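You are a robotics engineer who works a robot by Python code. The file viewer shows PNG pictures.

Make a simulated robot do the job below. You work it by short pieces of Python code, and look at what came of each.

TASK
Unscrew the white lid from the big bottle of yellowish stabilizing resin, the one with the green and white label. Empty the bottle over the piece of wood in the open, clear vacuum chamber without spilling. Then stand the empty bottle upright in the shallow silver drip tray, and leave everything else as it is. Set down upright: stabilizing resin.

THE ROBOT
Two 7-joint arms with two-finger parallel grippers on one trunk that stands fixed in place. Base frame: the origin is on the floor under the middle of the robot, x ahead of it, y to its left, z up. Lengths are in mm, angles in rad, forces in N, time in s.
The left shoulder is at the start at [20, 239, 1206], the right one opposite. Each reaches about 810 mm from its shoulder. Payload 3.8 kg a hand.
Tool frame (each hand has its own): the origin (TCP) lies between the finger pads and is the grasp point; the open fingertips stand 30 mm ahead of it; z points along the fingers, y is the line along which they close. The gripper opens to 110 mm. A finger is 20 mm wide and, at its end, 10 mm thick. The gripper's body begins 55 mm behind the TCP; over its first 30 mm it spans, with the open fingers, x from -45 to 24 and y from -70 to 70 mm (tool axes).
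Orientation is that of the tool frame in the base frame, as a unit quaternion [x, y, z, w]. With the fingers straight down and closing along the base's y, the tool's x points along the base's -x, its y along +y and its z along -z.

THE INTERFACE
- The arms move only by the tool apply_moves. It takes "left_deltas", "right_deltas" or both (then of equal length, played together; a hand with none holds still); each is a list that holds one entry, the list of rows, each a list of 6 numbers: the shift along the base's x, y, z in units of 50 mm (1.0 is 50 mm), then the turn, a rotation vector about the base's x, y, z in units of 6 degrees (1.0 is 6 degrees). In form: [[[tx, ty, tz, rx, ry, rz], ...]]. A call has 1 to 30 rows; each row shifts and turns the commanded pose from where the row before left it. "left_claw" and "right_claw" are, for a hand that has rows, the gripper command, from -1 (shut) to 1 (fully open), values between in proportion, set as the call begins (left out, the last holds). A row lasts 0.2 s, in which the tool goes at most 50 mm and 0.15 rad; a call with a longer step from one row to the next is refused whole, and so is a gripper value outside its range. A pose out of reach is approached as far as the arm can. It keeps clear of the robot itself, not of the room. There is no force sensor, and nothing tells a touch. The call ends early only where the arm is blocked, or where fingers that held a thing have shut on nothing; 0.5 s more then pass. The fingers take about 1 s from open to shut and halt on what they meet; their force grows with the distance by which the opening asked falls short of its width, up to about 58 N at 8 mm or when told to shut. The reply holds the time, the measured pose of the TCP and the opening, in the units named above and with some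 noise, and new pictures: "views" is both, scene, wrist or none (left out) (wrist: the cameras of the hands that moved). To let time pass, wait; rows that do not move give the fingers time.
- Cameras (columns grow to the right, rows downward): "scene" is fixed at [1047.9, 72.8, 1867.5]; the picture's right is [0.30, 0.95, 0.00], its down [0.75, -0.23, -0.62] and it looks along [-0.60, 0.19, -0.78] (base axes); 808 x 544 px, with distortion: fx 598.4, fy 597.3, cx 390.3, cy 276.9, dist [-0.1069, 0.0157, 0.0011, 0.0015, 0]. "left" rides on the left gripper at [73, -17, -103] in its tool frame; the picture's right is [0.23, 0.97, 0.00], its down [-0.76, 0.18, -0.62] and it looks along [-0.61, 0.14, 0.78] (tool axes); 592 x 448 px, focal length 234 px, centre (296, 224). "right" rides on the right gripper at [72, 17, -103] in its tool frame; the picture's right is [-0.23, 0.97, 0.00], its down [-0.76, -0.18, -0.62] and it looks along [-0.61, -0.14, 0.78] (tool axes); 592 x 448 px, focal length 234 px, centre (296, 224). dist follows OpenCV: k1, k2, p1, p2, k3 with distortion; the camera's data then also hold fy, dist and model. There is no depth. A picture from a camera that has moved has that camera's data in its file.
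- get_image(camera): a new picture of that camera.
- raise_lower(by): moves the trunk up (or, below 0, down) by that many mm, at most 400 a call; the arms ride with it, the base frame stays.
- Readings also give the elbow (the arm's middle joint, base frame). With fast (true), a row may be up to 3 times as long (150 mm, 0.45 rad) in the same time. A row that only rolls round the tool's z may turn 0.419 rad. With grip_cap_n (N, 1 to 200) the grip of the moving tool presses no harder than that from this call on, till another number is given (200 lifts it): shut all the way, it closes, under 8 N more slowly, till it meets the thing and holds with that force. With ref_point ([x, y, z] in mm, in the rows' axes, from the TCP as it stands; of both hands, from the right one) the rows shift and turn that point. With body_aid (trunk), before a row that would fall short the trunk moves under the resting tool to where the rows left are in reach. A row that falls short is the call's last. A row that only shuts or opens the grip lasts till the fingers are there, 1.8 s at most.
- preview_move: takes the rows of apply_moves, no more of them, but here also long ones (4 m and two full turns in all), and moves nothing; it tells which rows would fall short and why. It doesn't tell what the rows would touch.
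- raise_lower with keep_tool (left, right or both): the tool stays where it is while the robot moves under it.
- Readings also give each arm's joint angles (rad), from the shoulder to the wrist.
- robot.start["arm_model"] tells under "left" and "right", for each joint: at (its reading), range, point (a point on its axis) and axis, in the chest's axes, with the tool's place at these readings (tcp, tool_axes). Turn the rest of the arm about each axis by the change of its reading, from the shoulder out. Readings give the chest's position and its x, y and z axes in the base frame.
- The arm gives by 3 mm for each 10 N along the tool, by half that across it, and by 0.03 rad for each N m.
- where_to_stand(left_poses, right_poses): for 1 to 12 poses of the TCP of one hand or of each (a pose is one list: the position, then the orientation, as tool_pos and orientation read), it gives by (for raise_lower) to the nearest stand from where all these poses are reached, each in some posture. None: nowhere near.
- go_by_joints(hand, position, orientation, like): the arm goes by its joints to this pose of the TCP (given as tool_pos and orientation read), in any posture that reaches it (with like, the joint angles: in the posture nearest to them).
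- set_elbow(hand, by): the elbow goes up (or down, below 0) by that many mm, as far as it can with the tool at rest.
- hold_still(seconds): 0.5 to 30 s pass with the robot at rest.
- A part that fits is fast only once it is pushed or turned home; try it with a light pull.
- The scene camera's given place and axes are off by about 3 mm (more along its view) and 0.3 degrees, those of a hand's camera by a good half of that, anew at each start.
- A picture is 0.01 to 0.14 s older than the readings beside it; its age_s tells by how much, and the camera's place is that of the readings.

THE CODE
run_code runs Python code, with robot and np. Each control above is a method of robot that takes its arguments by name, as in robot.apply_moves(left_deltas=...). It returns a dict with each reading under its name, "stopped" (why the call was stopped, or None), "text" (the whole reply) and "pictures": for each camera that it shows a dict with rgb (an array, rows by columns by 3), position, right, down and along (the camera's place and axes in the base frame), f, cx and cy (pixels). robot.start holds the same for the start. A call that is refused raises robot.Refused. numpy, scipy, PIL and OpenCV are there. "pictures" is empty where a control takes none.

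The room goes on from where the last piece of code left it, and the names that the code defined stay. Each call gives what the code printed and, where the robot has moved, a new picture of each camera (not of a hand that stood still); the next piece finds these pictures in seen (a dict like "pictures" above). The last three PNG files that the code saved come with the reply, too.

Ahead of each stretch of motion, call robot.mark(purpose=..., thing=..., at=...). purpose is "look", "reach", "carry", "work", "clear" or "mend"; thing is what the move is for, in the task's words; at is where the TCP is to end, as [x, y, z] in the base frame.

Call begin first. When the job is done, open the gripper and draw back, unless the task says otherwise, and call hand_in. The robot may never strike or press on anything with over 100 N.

Request:
begin()

```text
The code runs in /workdir/runs/start0.
t: 0.0
left_tool_pos: [319.4, 321.1, 1374.2]
left_orientation: [0.0, 1.0, 0.0, -0.001]
left_opening: 110.1
left_joint angles: [-0.141, 2.375, 0.724, 1.6, -0.7, 1.906, -2.587]
left_elbow: [79.5, 447.5, 1445.0]
right_tool_pos: [419.5, -33.3, 1410.7]
right_orientation: [0.0, 1.0, 0.001, 0.0]
right_opening: 109.9
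right_joint angles: [2.47, -0.009, -1.897, 0.759, -0.707, 2.011, -2.328]
right_elbow: [228.3, -209.6, 1452.3]
trunk travel left (down, up): [-303.0, 267.0]
chest position: [-0.5, 0.4, 1207.2]
chest axes: [[1.0, 0.0004, 0.0], [-0.0004, 1.0, 0.0], [0.0, 0.0, 1.0]]
at 0 s; pictures: scene, right, left
```

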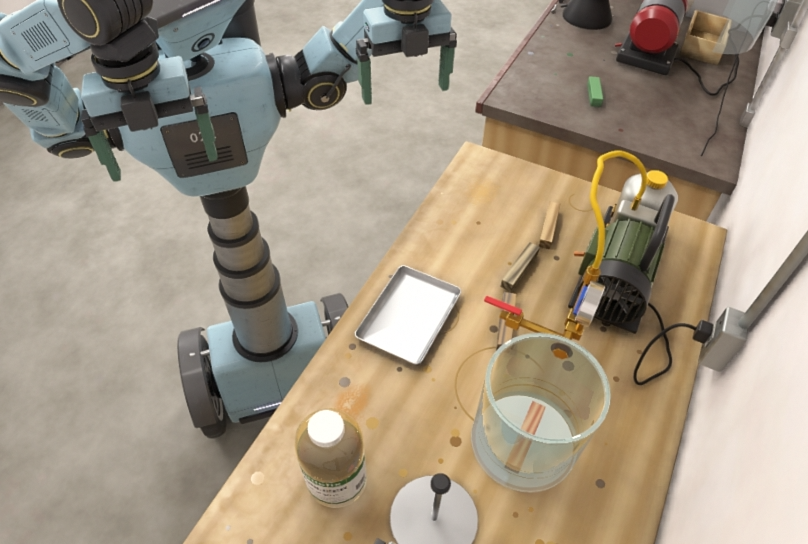

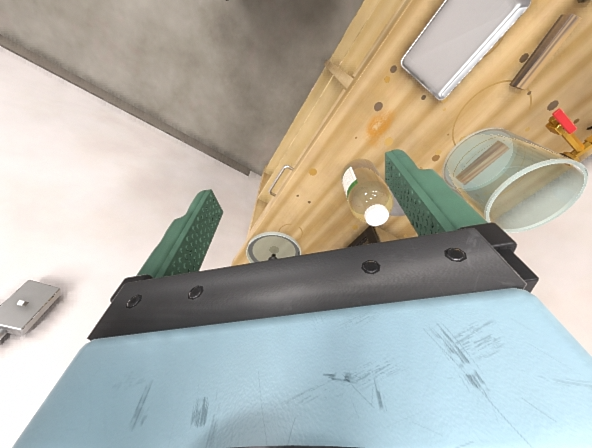

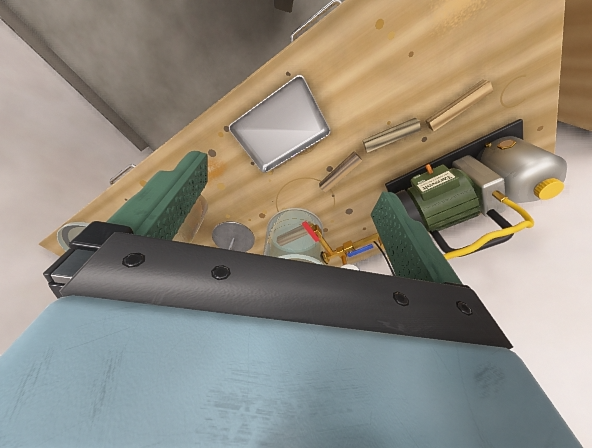

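```python
from PIL import Image
import cv2, json
S=robot.start
print({k:(v if k not in('pictures',) else None) for k,v in S.items()})
for c,p in S['pictures'].items():
    print(c,{k:v for k,v in p.items() if k!='rgb'})
    Image.fromarray(p['rgb']).save(f'{c}0.png')
def crop(p,box,s,name):
    im=Image.fromarray(p['rgb']).crop(box)
    im=im.resize((im.width*s,im.height*s),Image.BICUBIC); im.save(name)
P0=S['pictures']
crop(P0['scene'],(260,380,520,544),5,'a.png')
crop(P0['scene'],(440,270,660,510),5,'b.png')
crop(P0['right'],(230,90,592,280),4,'c.png')
```

```text
{'stopped': None, 'text': 't: 0.0\nleft_tool_pos: [319.4, 321.1, 1374.2]\nleft_orientation: [0.0, 1.0, 0.0, -0.001]\nleft_opening: 110.1\nleft_joint angles: [-0.141, 2.375, 0.724, 1.6, -0.7, 1.906, -2.587]\nleft_elbow: [79.5, 447.5, 1445.0]\nright_tool_pos: [419.5, -33.3, 1410.7]\nright_orientation: [0.0, 1.0, 0.001, 0.0]\nright_opening: 109.9\nright_joint angles: [2.47, -0.009, -1.897, 0.759, -0.707, 2.011, -2.328]\nright_elbow: [228.3, -209.6, 1452.3]\ntrunk travel left (down, up): [-303.0, 267.0]\nchest position: [-0.5, 0.4, 1207.2]\nchest axes: [[1.0, 0.0004, 0.0], [-0.0004, 1.0, 0.0], [0.0, 0.0, 1.0]]', 't': 0.0, 'left_tool_pos': [319.4, 321.1, 1374.2], 'left_orientation': [0.0, 1.0, 0.0, -0.001], 'left_opening': 110.1, 'left_joint angles': [-0.141, 2.375, 0.724, 1.6, -0.7, 1.906, -2.587], 'left_elbow': [79.5, 447.5, 1445.0], 'right_tool_pos': [419.5, -33.3, 1410.7], 'right_orientation': [0.0, 1.0, 0.001, 0.0], 'right_opening': 109.9, 'right_joint angles': [2.47, -0.009, -1.897, 0.759, -0.707, 2.011, -2.328], 'right_elbow': [228.3, -209.6, 1452.3], 'trunk travel left (down, up)': [-303.0, 267.0], 'chest position': [-0.5, 0.4, 1207.2], 'chest axes': [[1.0, 0.0004, 0.0], [-0.0004, 1.0, 0.0], [0.0, 0.0, 1.0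]], 'pictures': None, 'arm_model': {'left': {'at': [-0.14137, 2.37469, 0.72466, 1.60082, -0.699, 1.90538, -2.58588], 'range': [[-1.15192, 2.96706], [-0.40143, 2.56563], [-2.56563, 2.56563], [0.03491, 2.51327], [-2.86234, 2.86234], [-2.00713, 2.00713], [-3.00197, 3.00197]], 'point': [[20.0, 169.8, 0.0], [20.0, 238.8, 0.0], [29.8, 305.9, 68.9], [76.5, 448.4, 240.2], [156.7, 421.1, 292.8], [319.1, 320.4, 359.3], [319.1, 320.4, 304.3]], 'axis': [[0.0, -1.0, 0.0], [0.99, 0.0, -0.1409], [-0.1014, -0.694, -0.7128], [0.583, 0.5391, -0.6078], [-0.8027, 0.4978, -0.3284], [0.5271, 0.8498, 0.0], [-0.0001, 0.0001, 1.0]], 'slides': [False, False, False, False, False, False, False], 'tcp': [319.2, 320.3, 169.3], 'tool_axes': [[-1.0, -0.0005, -0.0001], [-0.0005, 1.0, -0.0001], [0.0001, -0.0001, -1.0]]}, 'right': {'at': [2.46982, -0.00873, -1.89752, 0.75852, -0.70633, 2.00992, -2.32757], 'range': [[-1.15192, 2.96706], [-0.40143, 2.56563], [-2.56563, 2.56563], [0.03491, 2.51327], [-2.86234, 2.86234], [-2.00713, 2.00713], [-3.00197, 3.00197]], 'point': [[20.0, -169.8, 0.0], [20.0, -238.8, 0.0], [80.2, -238.0, 75.7], [227.9, -208.0, 246.2], [294.5, -165.5, 307.2], [420.1, -32.4, 393.4], [420.2, -32.3, 338.4]], 'axis': [[0.0, -1.0, 0.0], [0.7827, 0.0, -0.6224], [0.6224, 0.0087, 0.7827], [-0.743, 0.3209, 0.5873], [0.621, 0.6578, 0.4262], [-0.7273, 0.6863, 0.0003], [0.0006, 0.001, -1.0]], 'slides': [False, False, False, False, False, False, False], 'tcp': [420.2, -32.2, 203.4], 'tool_axes': [[-1.0, -0.0003, -0.0006], [-0.0003, 1.0, 0.001], [0.0006, 0.001, -1.0]]}}}
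scene {'position': array([1047.9,   72.8, 1867.5]), 'right': array([0.2968, 0.9549, 0.    ]), 'down': array([ 0.7461, -0.2319, -0.6242]), 'along': array([-0.5961,  0.1853, -0.7813]), 'f': 598.4, 'cx': 390.3, 'cy': 276.9, 'fy': 597.3, 'dist': array([-0.1069,  0.0157,  0.0011,  0.0015,  0.    ]), 'model': 'radial', 'age_s': 0.103}
right {'position': array([ 346.9,  -14.5, 1512.3]), 'right': array([2.277e-01, 9.737e-01, 5.000e-04]), 'down': array([ 0.7609, -0.1783,  0.624 ]), 'along': array([ 0.6077, -0.1417, -0.7815]), 'f': 233.9, 'cx': 296.0, 'cy': 224.0, 'age_s': 0.05}
left {'position': array([ 246.6,  304. , 1477.8]), 'right': array([-2.290e-01,  9.734e-01,  5.000e-04]), 'down': array([0.7611, 0.1786, 0.6234]), 'along': array([ 0.6068,  0.1432, -0.7818]), 'f': 233.9, 'cx': 296.0, 'cy': 224.0, 'age_s': 0.039}
at 0 s; pictures: a.png, b.png, c.png
```

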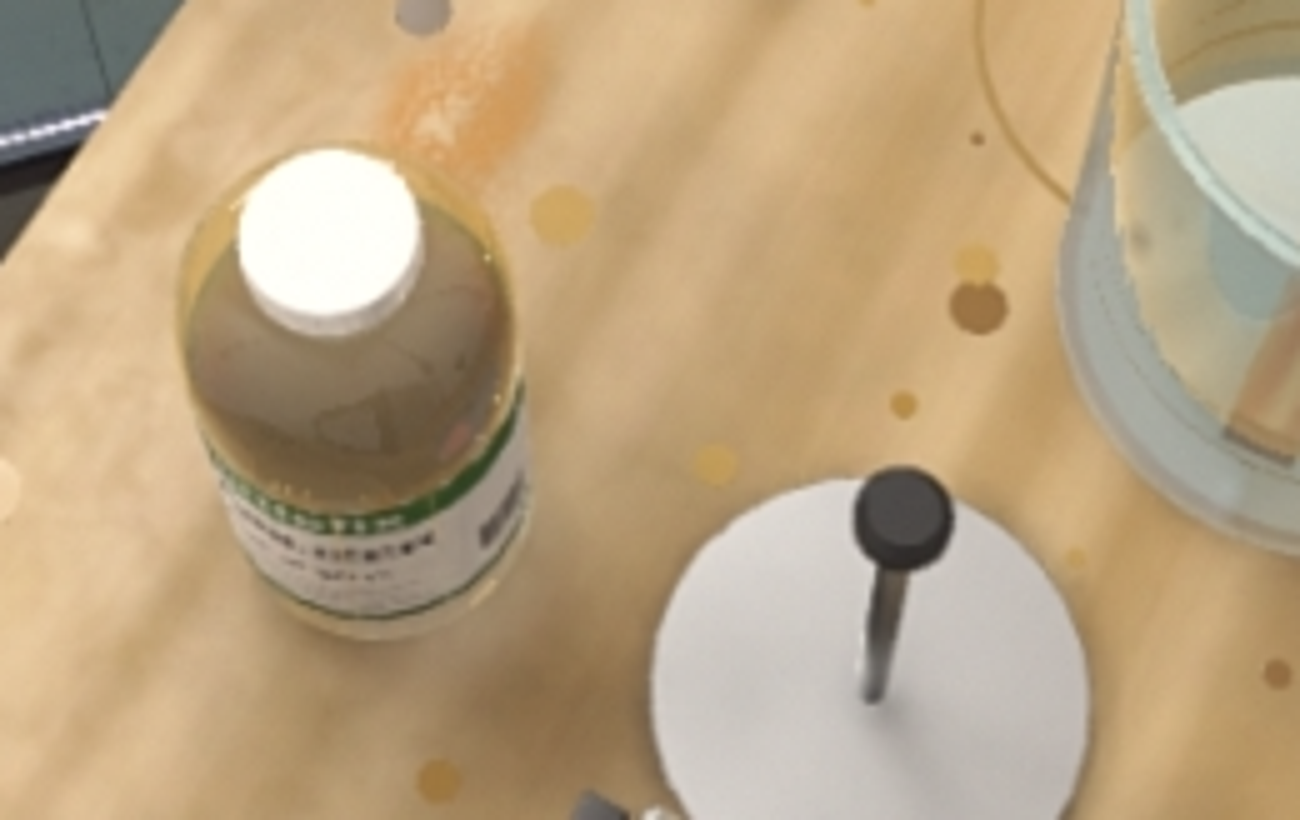

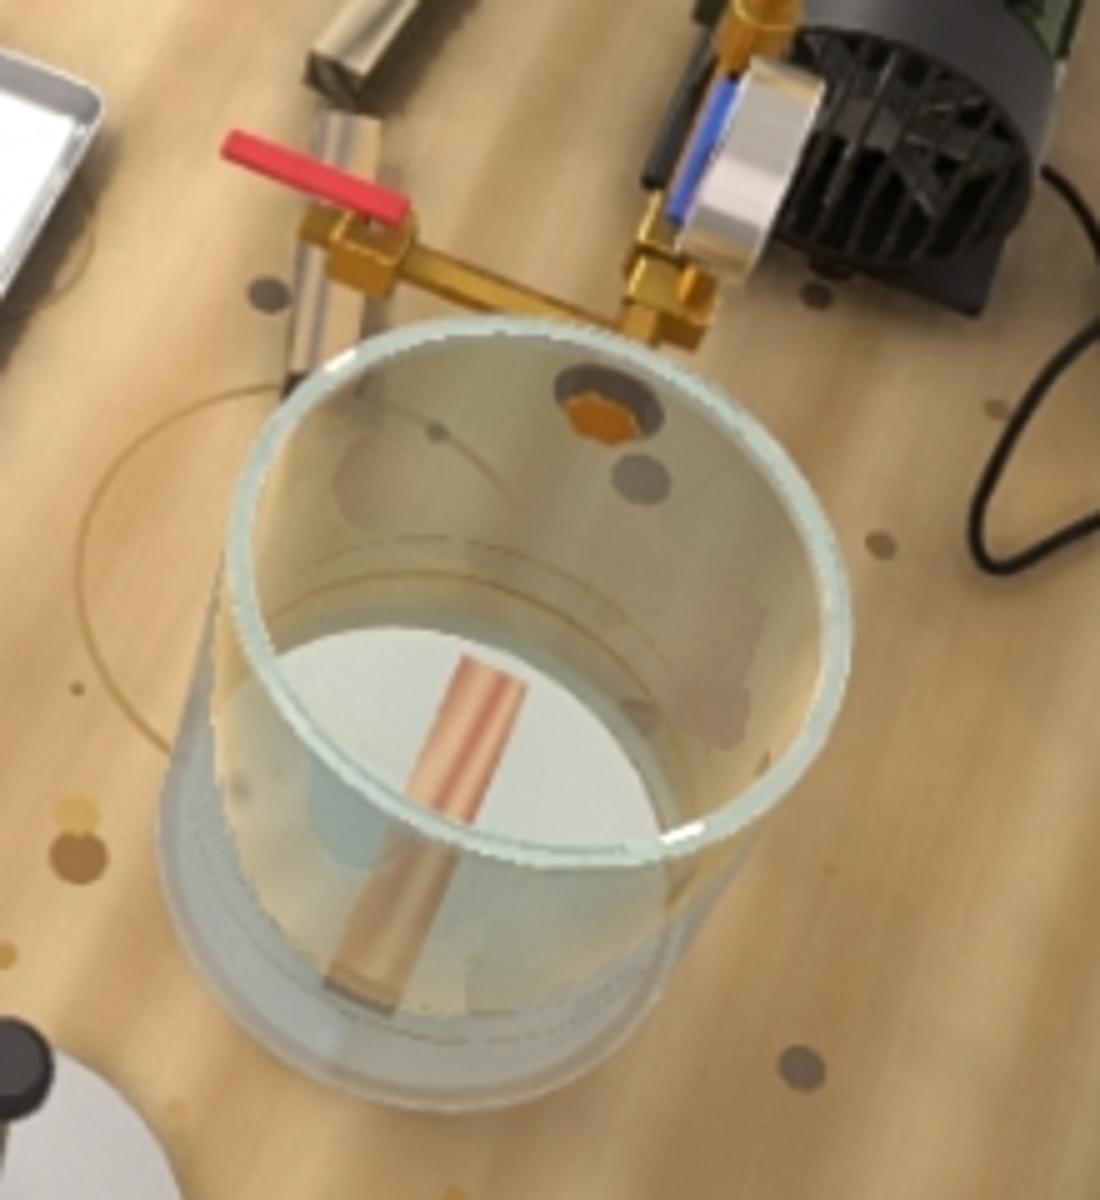

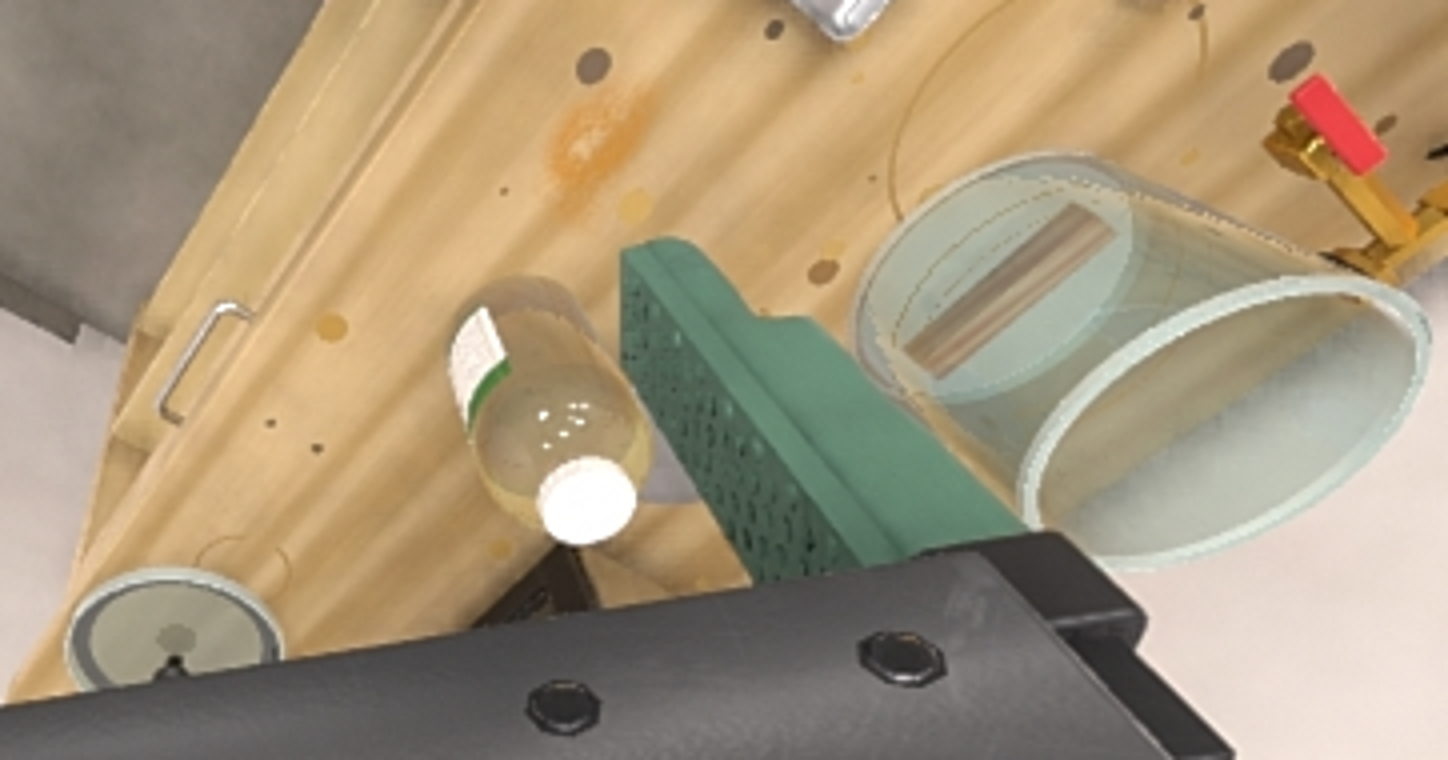

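```python
from scipy.spatial.transform import Rotation as Rot
from scipy.optimize import least_squares
np.set_printoptions(precision=2,suppress=True)
def ray(p,uv):
    u,v=uv
    fy=p.get('fy',p['f'])
    if 'dist' in p:
        K=np.array([[p['f'],0,p['cx']],[0,fy,p['cy']],[0,0,1]])
        x,y=cv2.undistortPoints(np.array([[[u,v]]],float),K,np.array(p['dist'],float))[0,0]
    else:
        x,y=(u-p['cx'])/p['f'],(v-p['cy'])/fy
    d=np.array(p['right'])*x+np.array(p['down'])*y+np.array(p['along'])
    return np.array(p['position'],float),d/np.linalg.norm(d)
def proj(p,X):
    X=np.atleast_2d(np.array(X,float))-p['position']
    z=X@p['along']; x=X@p['right']/z; y=X@p['down']/z
    if 'dist' in p:
        k1,k2,p1,p2,k3=p['dist']; r2=x*x+y*y; k=1+k1*r2+k2*r2**2+k3*r2**3
        x,y=x*k+2*p1*x*y+p2*(r2+2*x*x), y*k+p1*(r2+2*y*y)+2*p2*x*y
    return np.stack([x*p['f']+p['cx'],y*p.get('fy',p['f'])+p['cy']],1)
def tri(*obs):
    A=np.zeros((3,3));b=np.zeros(3);rs=[]
    for p,uv in obs:
        o,d=ray(p,uv);M=np.eye(3)-np.outer(d,d);A+=M;b+=M@o;rs.append((o,d))
    X=np.linalg.solve(A,b)
    return X,[round(float(np.linalg.norm(np.cross(X-o,d))),1) for o,d in rs]
def onz(p,uv,z):
    o,d=ray(p,uv); return o+d*(z-o[2])/d[2]
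sc,rc,lc=P0['scene'],P0['right'],P0['left']
print('gray',tri((sc,(344.5,382)),(rc,(378.2,106.2))))
print('brown',tri((sc,(455.8,441.4)),(rc,(435.7,158))))
print('yel',tri((sc,(372.4,423)),(rc,(388.5,141.2))))
print('cap',tri((sc,(260+329/5,380+232/5)),(rc,(230+588/4,90+505/4))))
crop(lc,(200,60,460,290),5,'a.png')
crop(sc,(330,240,560,400),5,'b.png')
crop(rc,(370,0,592,130),5,'c.png')
```

```text
gray (array([517.8 , 149.29, 896.97]), [0.7, 0.7])
brown (array([686.45, 301.47, 897.64]), [1.2, 1.2])
yel (array([610.2 , 175.07, 895.98]), [1.1, 1.1])
cap (array([ 687.69,   90.48, 1098.9 ]), [1.2, 1.2])
at 0 s; pictures: a.png, b.png, c.png
```

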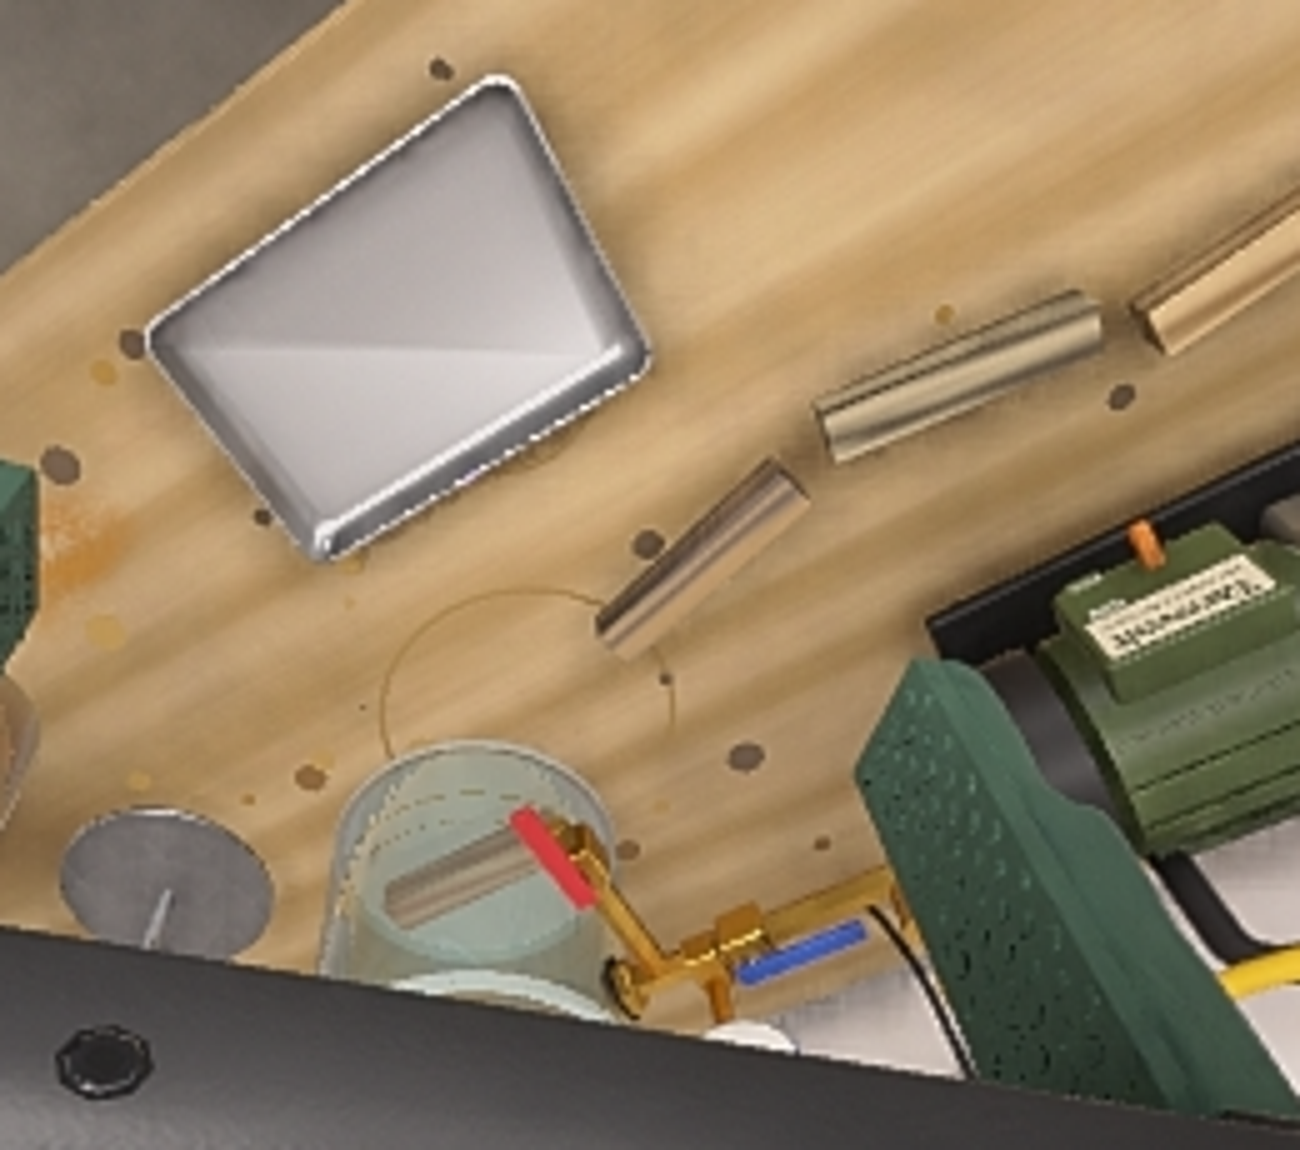

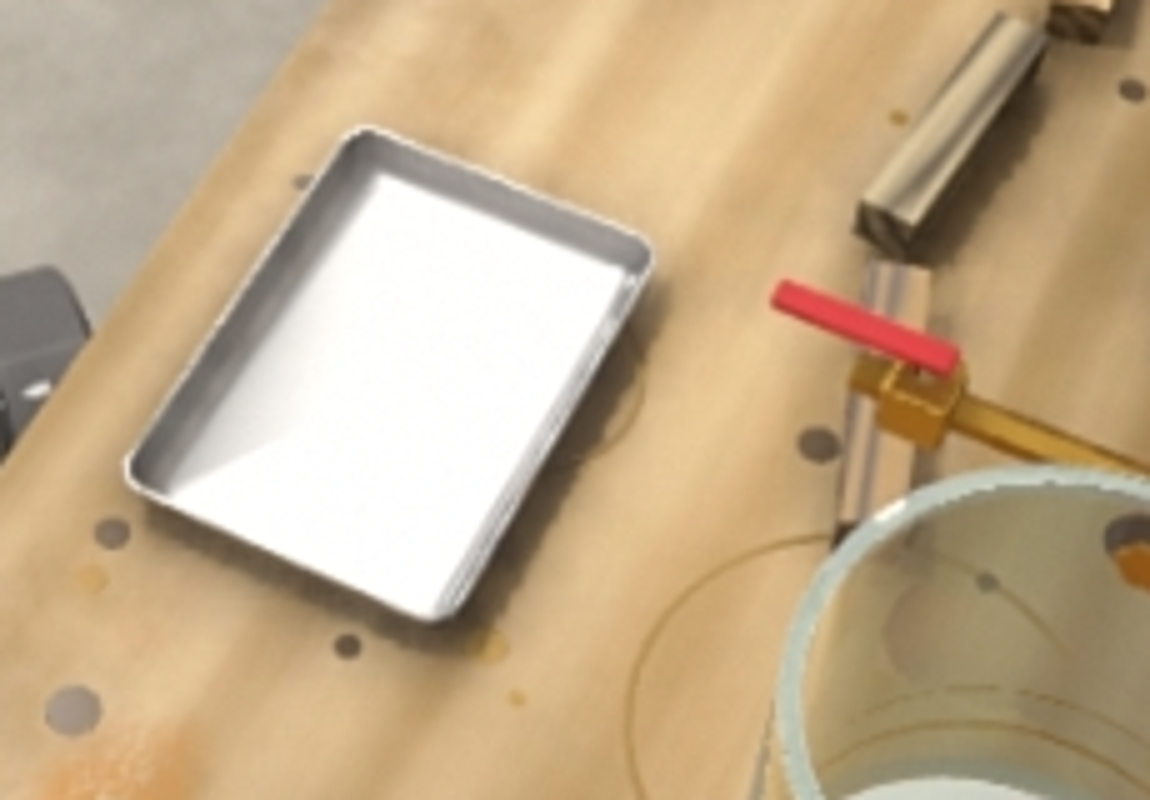

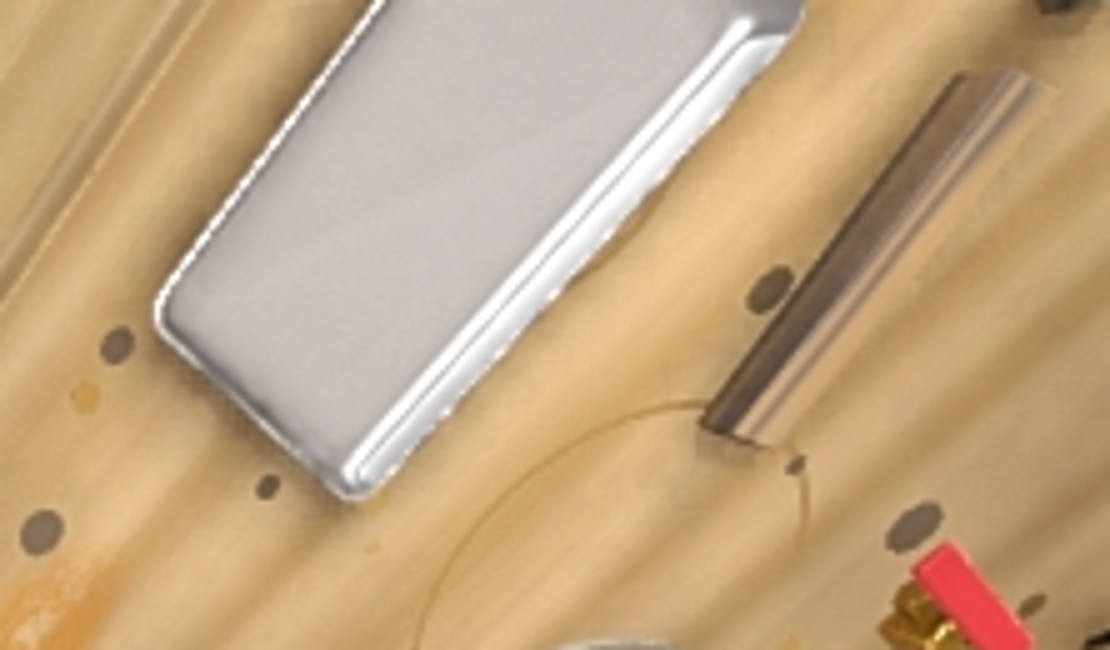

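```python
def C(box,s): return lambda x,y:(box[0]+x/s,box[1]+y/s)
La=C((200,60),5); Sb=C((330,240),5); Rc=C((370,0),5); Sa=C((260,380),5); Sch=C((440,270),5); Rw=C((230,90),4)
for n,o in dict(gray=[(sc,Sb(74,710)),(rc,Rc(42,532)),(lc,La(60,466))],
 d2=[(sc,Sb(112,533)),(rc,Rc(118,345)),(lc,La(133,344))],
 d3=[(sc,Sb(347,646)),(rc,Rc(268,487)),(lc,La(263,517))],
 d4=[(sc,Sb(818,444)),(rc,Rc(770,289)),(lc,La(648,544))],
 brown=[(sc,Sa(979,307)),(rc,Rw(823,272)),(lc,La(311,778))],
 trayA=[(sc,Sb(126,475)),(rc,Rc(156,318)),(lc,La(147,342))],
 trayB=[(sc,Sb(440,622)),(rc,Rc(354,499)),(lc,La(322,562))],
 trayC=[(sc,Sb(652,248)),(lc,La(651,362))],
 trayD=[(sc,Sb(360,127)),(lc,La(501,75))],
 redtip=[(sc,Sb(778,292)),(rc,Rc(930,555)),(lc,La(520,813))],
 redend=[(sc,Sb(956,358)),(lc,La(587,903))],
 wood1=[(sc,Sch(495,668)),(rc,Rw(1097,217))],
 ).items(): print(n,tri(*o))
def fitcirc(obs,x0):
    def res(q):
        r=[]
        for p,uv in obs:
            X=onz(p,uv,q[2]); r.append(np.hypot(X[0]-q[0],X[1]-q[1])-q[3])
        return r
    s=least_squares(res,x0); return s.x,np.round(s.fun,1)
rim=[(sc,Sch(*a)) for a in [(226,560),(260,430),(350,350),(490,313),(650,345),(780,445),(852,620),(810,760),(700,840),(580,868),(420,835),(290,725)]]+[(rc,Rw(*a)) for a in [(1018,500),(1060,410),(1180,315),(1310,275),(1410,293),(1432,345),(1380,440),(1260,530),(1130,572)]]
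print('rim',fitcirc(rim,[780,380,1100,90]))
cap=[(sc,Sa(*a)) for a in [(239,232),(265,172),(330,149),(395,175),(419,232),(392,291),(330,315),(265,290)]]+[(rc,Rw(*a)) for a in [(541,510),(555,537),(585,545),(620,530),(637,497)]]
print('cap',fitcirc(cap,[688,90,1100,25]))
for z in (897,):
  for n,uv in dict(e1=(185,543),e2=(290,390),e3=(467,142),e4=(726,230),e5=(657,543),disc=Sa(872,700),discL=Sa(652,690),discR=Sa(1088,690),discT=Sa(860,480),botfront=Sa(385,640),chbot=Sch(450,1110),chL=Sch(158,830)).items(): print(n,onz(sc,uv,z))
print(onz(rc,Rw(175,635),900),onz(rc,Rw(570,550),900),onz(rc,Rw(470,625),900))
```

```text
gray (array([518.89, 149.26, 899.38]), [1.1, 1.3, 1.0])
d2 (array([449.64, 182.5 , 899.35]), [0.9, 1.1, 0.8])
d3 (array([523.03, 252.74, 899.24]), [0.8, 1.1, 0.8])
d4 (array([492.11, 454.66, 898.6 ]), [1.1, 0.8, 0.6])
brown (array([686.73, 301.21, 898.78]), [1.1, 1.3, 0.7])
trayA (array([439.82, 192.04, 919.85]), [0.9, 1.5, 1.2])
trayB (array([532.76, 285.81, 915.04]), [0.7, 1.8, 1.8])
trayC (array([396.64, 421.67, 918.75]), [0.2, 0.2])
trayD (array([302.8 , 327.85, 919.99]), [1.7, 1.7])
redtip (array([ 541.67,  391.36, 1086.61]), [1.3, 1.5, 0.8])
redend (array([ 584.24,  434.45, 1089.28]), [1.4, 1.4])
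wood1 (array([674.99, 457.89, 920.1 ]), [3.4, 3.4])
rim (array([ 719.67,  412.75, 1095.58,   90.93]), array([-1.4, -0.7, -0.6,  1.1,  3. ,  2.5,  1.8,  0.3, -2.1, -1.3, -0.3,
       -1.9,  2.5,  1.3,  0.9, -1.5, -1.5, -1.7, -3.3, -0.9,  3.8]))
cap (array([ 688.31,   90.52, 1101.47,   25.16]), array([-1.4,  0.2, -0.1,  0.1,  0.7,  0.7, -0.7, -2.1,  2.4,  0.8,  1. ,
       -0.6, -0.9]))
e1 [ 723.15 -164.53  897.  ]
e2 [504.57  51.06 897.  ]
e3 [-56.79 621.31 897.  ]
e4 [ 403.54 1079.8   897.  ]
e5 [946.14 544.71 897.  ]
disc [800.47 222.76 897.  ]
discL [776.6  157.06 897.  ]
discR [818.44 289.4  897.  ]
discT [731.09 243.35 897.  ]
botfront [736.25  79.81 897.  ]
chbot [805.73 387.05 897.  ]
chL [684.75 332.31 897.  ]
[ 917.3  -231.17  900.  ] [896.99 123.58 900.  ] [966.14  32.76 900.  ]
at 0 s; pictures: none, as the robot has not moved
```

```python
from PIL import ImageDraw
def circ(c,r,n=72,ax=None):
    t=np.linspace(0,2*np.pi,n+1)
    if ax is None: e1,e2=np.array([1,0,0.]),np.array([0,1,0.])
    else:
        ax=np.array(ax,float);ax/=np.linalg.norm(ax);e1=np.cross(ax,[0.3,0.5,0.81]);e1/=np.linalg.norm(e1);e2=np.cross(ax,e1)
    return np.array(c,float)+r*(np.outer(np.cos(t),e1)+np.outer(np.sin(t),e2))
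def overlay(p,box,s,lines,name=None):
    im=Image.fromarray(p['rgb']).crop(box); im=im.resize((im.width*s,im.height*s),Image.BICUBIC); d=ImageDraw.Draw(im)
    for L in lines:
        uv=(proj(p,L)-box[:2])*s
        d.line([tuple(x) for x in uv],fill=(255,0,0),width=1)
    if name: im.save(name)
    return im
def avg(cam,n=6):
    ps=[robot.get_image(camera=cam)['pictures'][cam] for _ in range(n)]
    p=dict(ps[0]); p['rgb']=np.mean([q['rgb'] for q in ps],0).astype(np.uint8)
    for k in('position','right','down','along'): p[k]=np.mean([q[k] for q in ps],0)
    return p
sc=avg('scene');rc=avg('right');lc=avg('left')
B=np.array([688.3,90.5])
L=[circ([*B,z],r) for z,r in [(900,45),(1030,45),(1101,24),(1083,24)]]
overlay(sc,(280,395,390,520),9,L,'a.png')
overlay(rc,(325,145,415,240),11,L,'b.png')
overlay(sc,(280,395,390,520),9,[],'c.png')
```

```text
at 0 s; pictures: a.png, b.png, c.png
```

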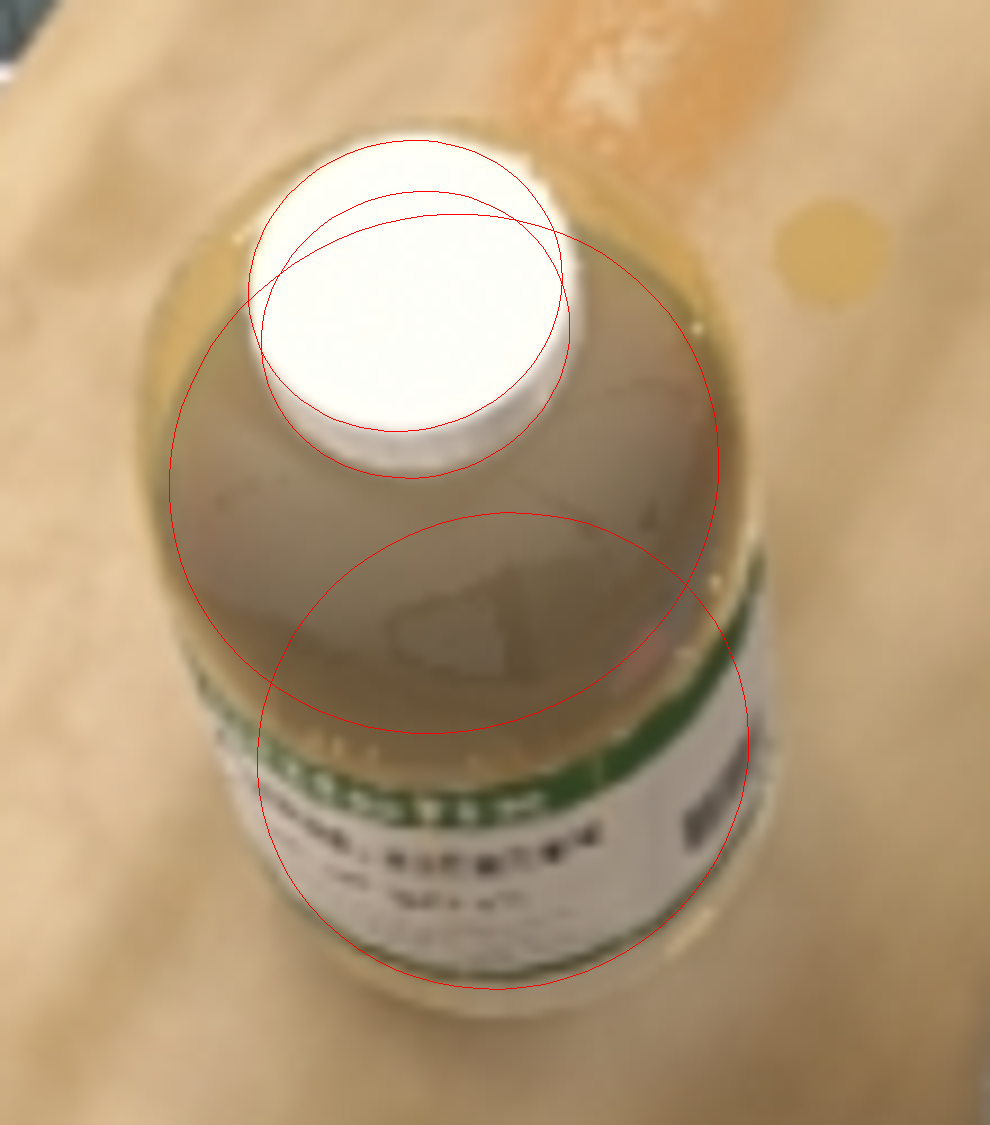

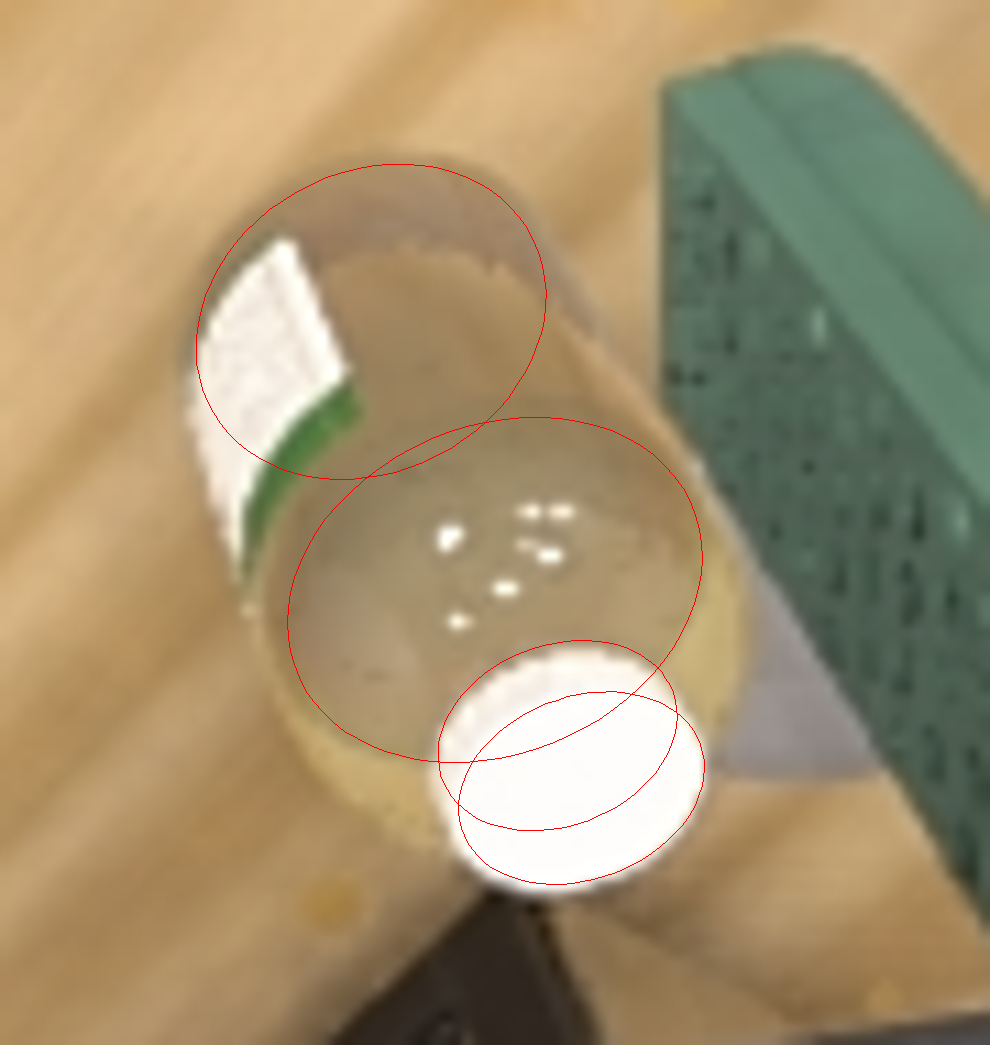

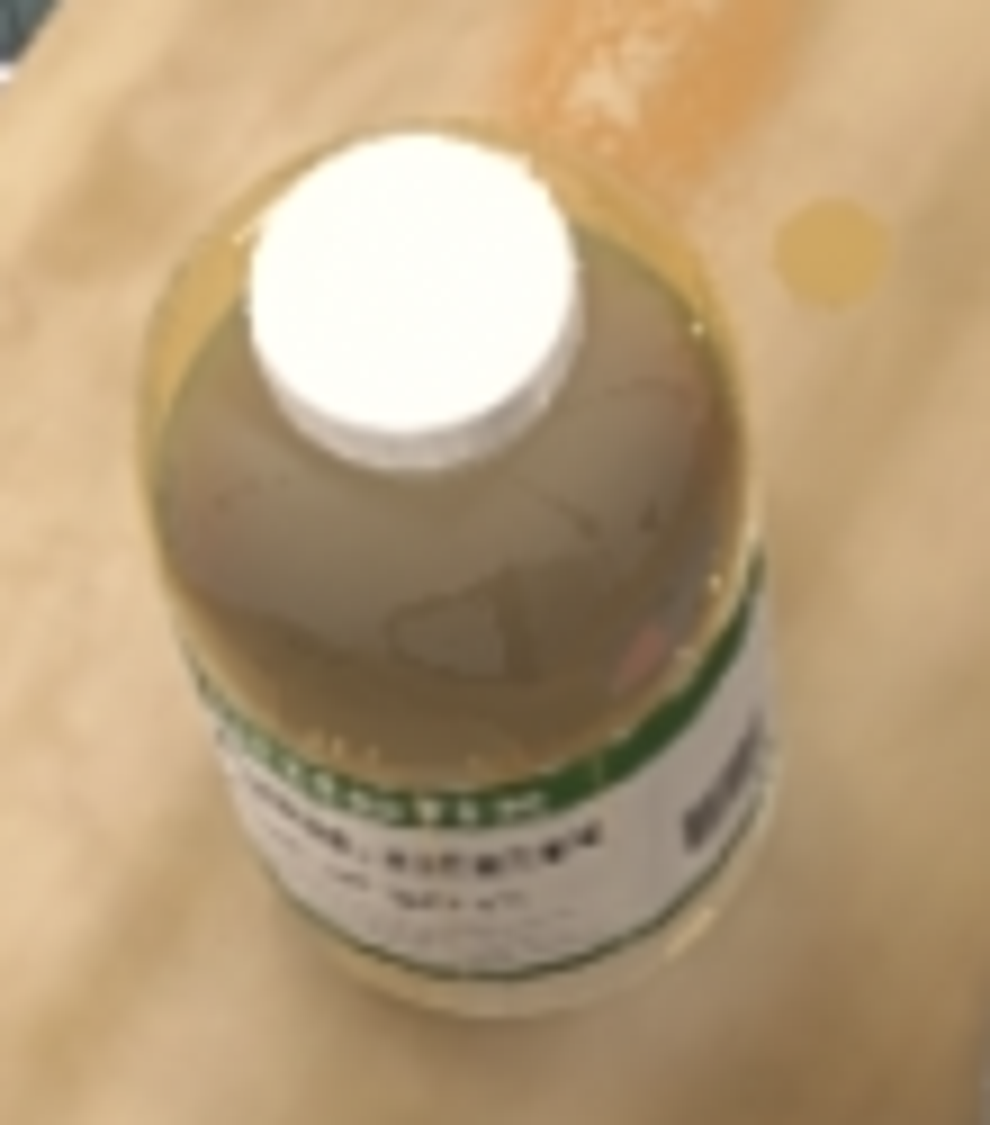

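```python
Sx=C((280,395),9); Rx=C((325,145),11)
sil=[(sc,Sx(*a)) for a in [(138,420),(148,520),(190,680),(215,750),(765,545),(775,640),(783,750)]]+[(rc,Rx(*a)) for a in [(186,400),(212,500),(243,600),(600,322),(695,460)]]
def sd(p,uv,c):
    o,d=ray(p,uv); n=np.array([-d[1],d[0]]);n/=np.linalg.norm(n); t=((c-o[:2])@d[:2])/(d[:2]@d[:2])
    return (o[:2]-c)@n, o[2]+t*d[2]
for p,uv in sil: print(np.round(sd(p,uv,B),1))
s=least_squares(lambda q:[abs(sd(p,uv,q[:2])[0])-q[2] for p,uv in sil],[688,90,50]);print(s.x,s.fun)
B=s.x[:2]
L=[circ([*B,z],r) for z,r in [(903,49.5),(920,49.5),(1015,49.5),(1050,49.5),(1101,25),(1086,25)]]
overlay(sc,(280,395,390,520),9,L,'a.png')
overlay(rc,(325,145,415,240),11,L,'b.png')
overlay(lc,(150,170,270,260),9,L,'c.png')
```

```text
[  44.5 1086.5]
[  47.8 1050.7]
[ 49.6 982.6]
[ 49.4 948.5]
[-51.1 983.2]
[-51.3 938.9]
[-51.  882.9]
[-49.9 903.7]
[-51.3 954.7]
[ -51.4 1000.6]
[ 48.1 955.5]
[  49.9 1023.2]
[692.5   91.45  49.61] [-4.43 -1.17  0.56  0.34 -0.23  0.   -0.37  0.6   1.99  2.12 -0.62  1.22]
at 0 s; pictures: a.png, b.png, c.png
```

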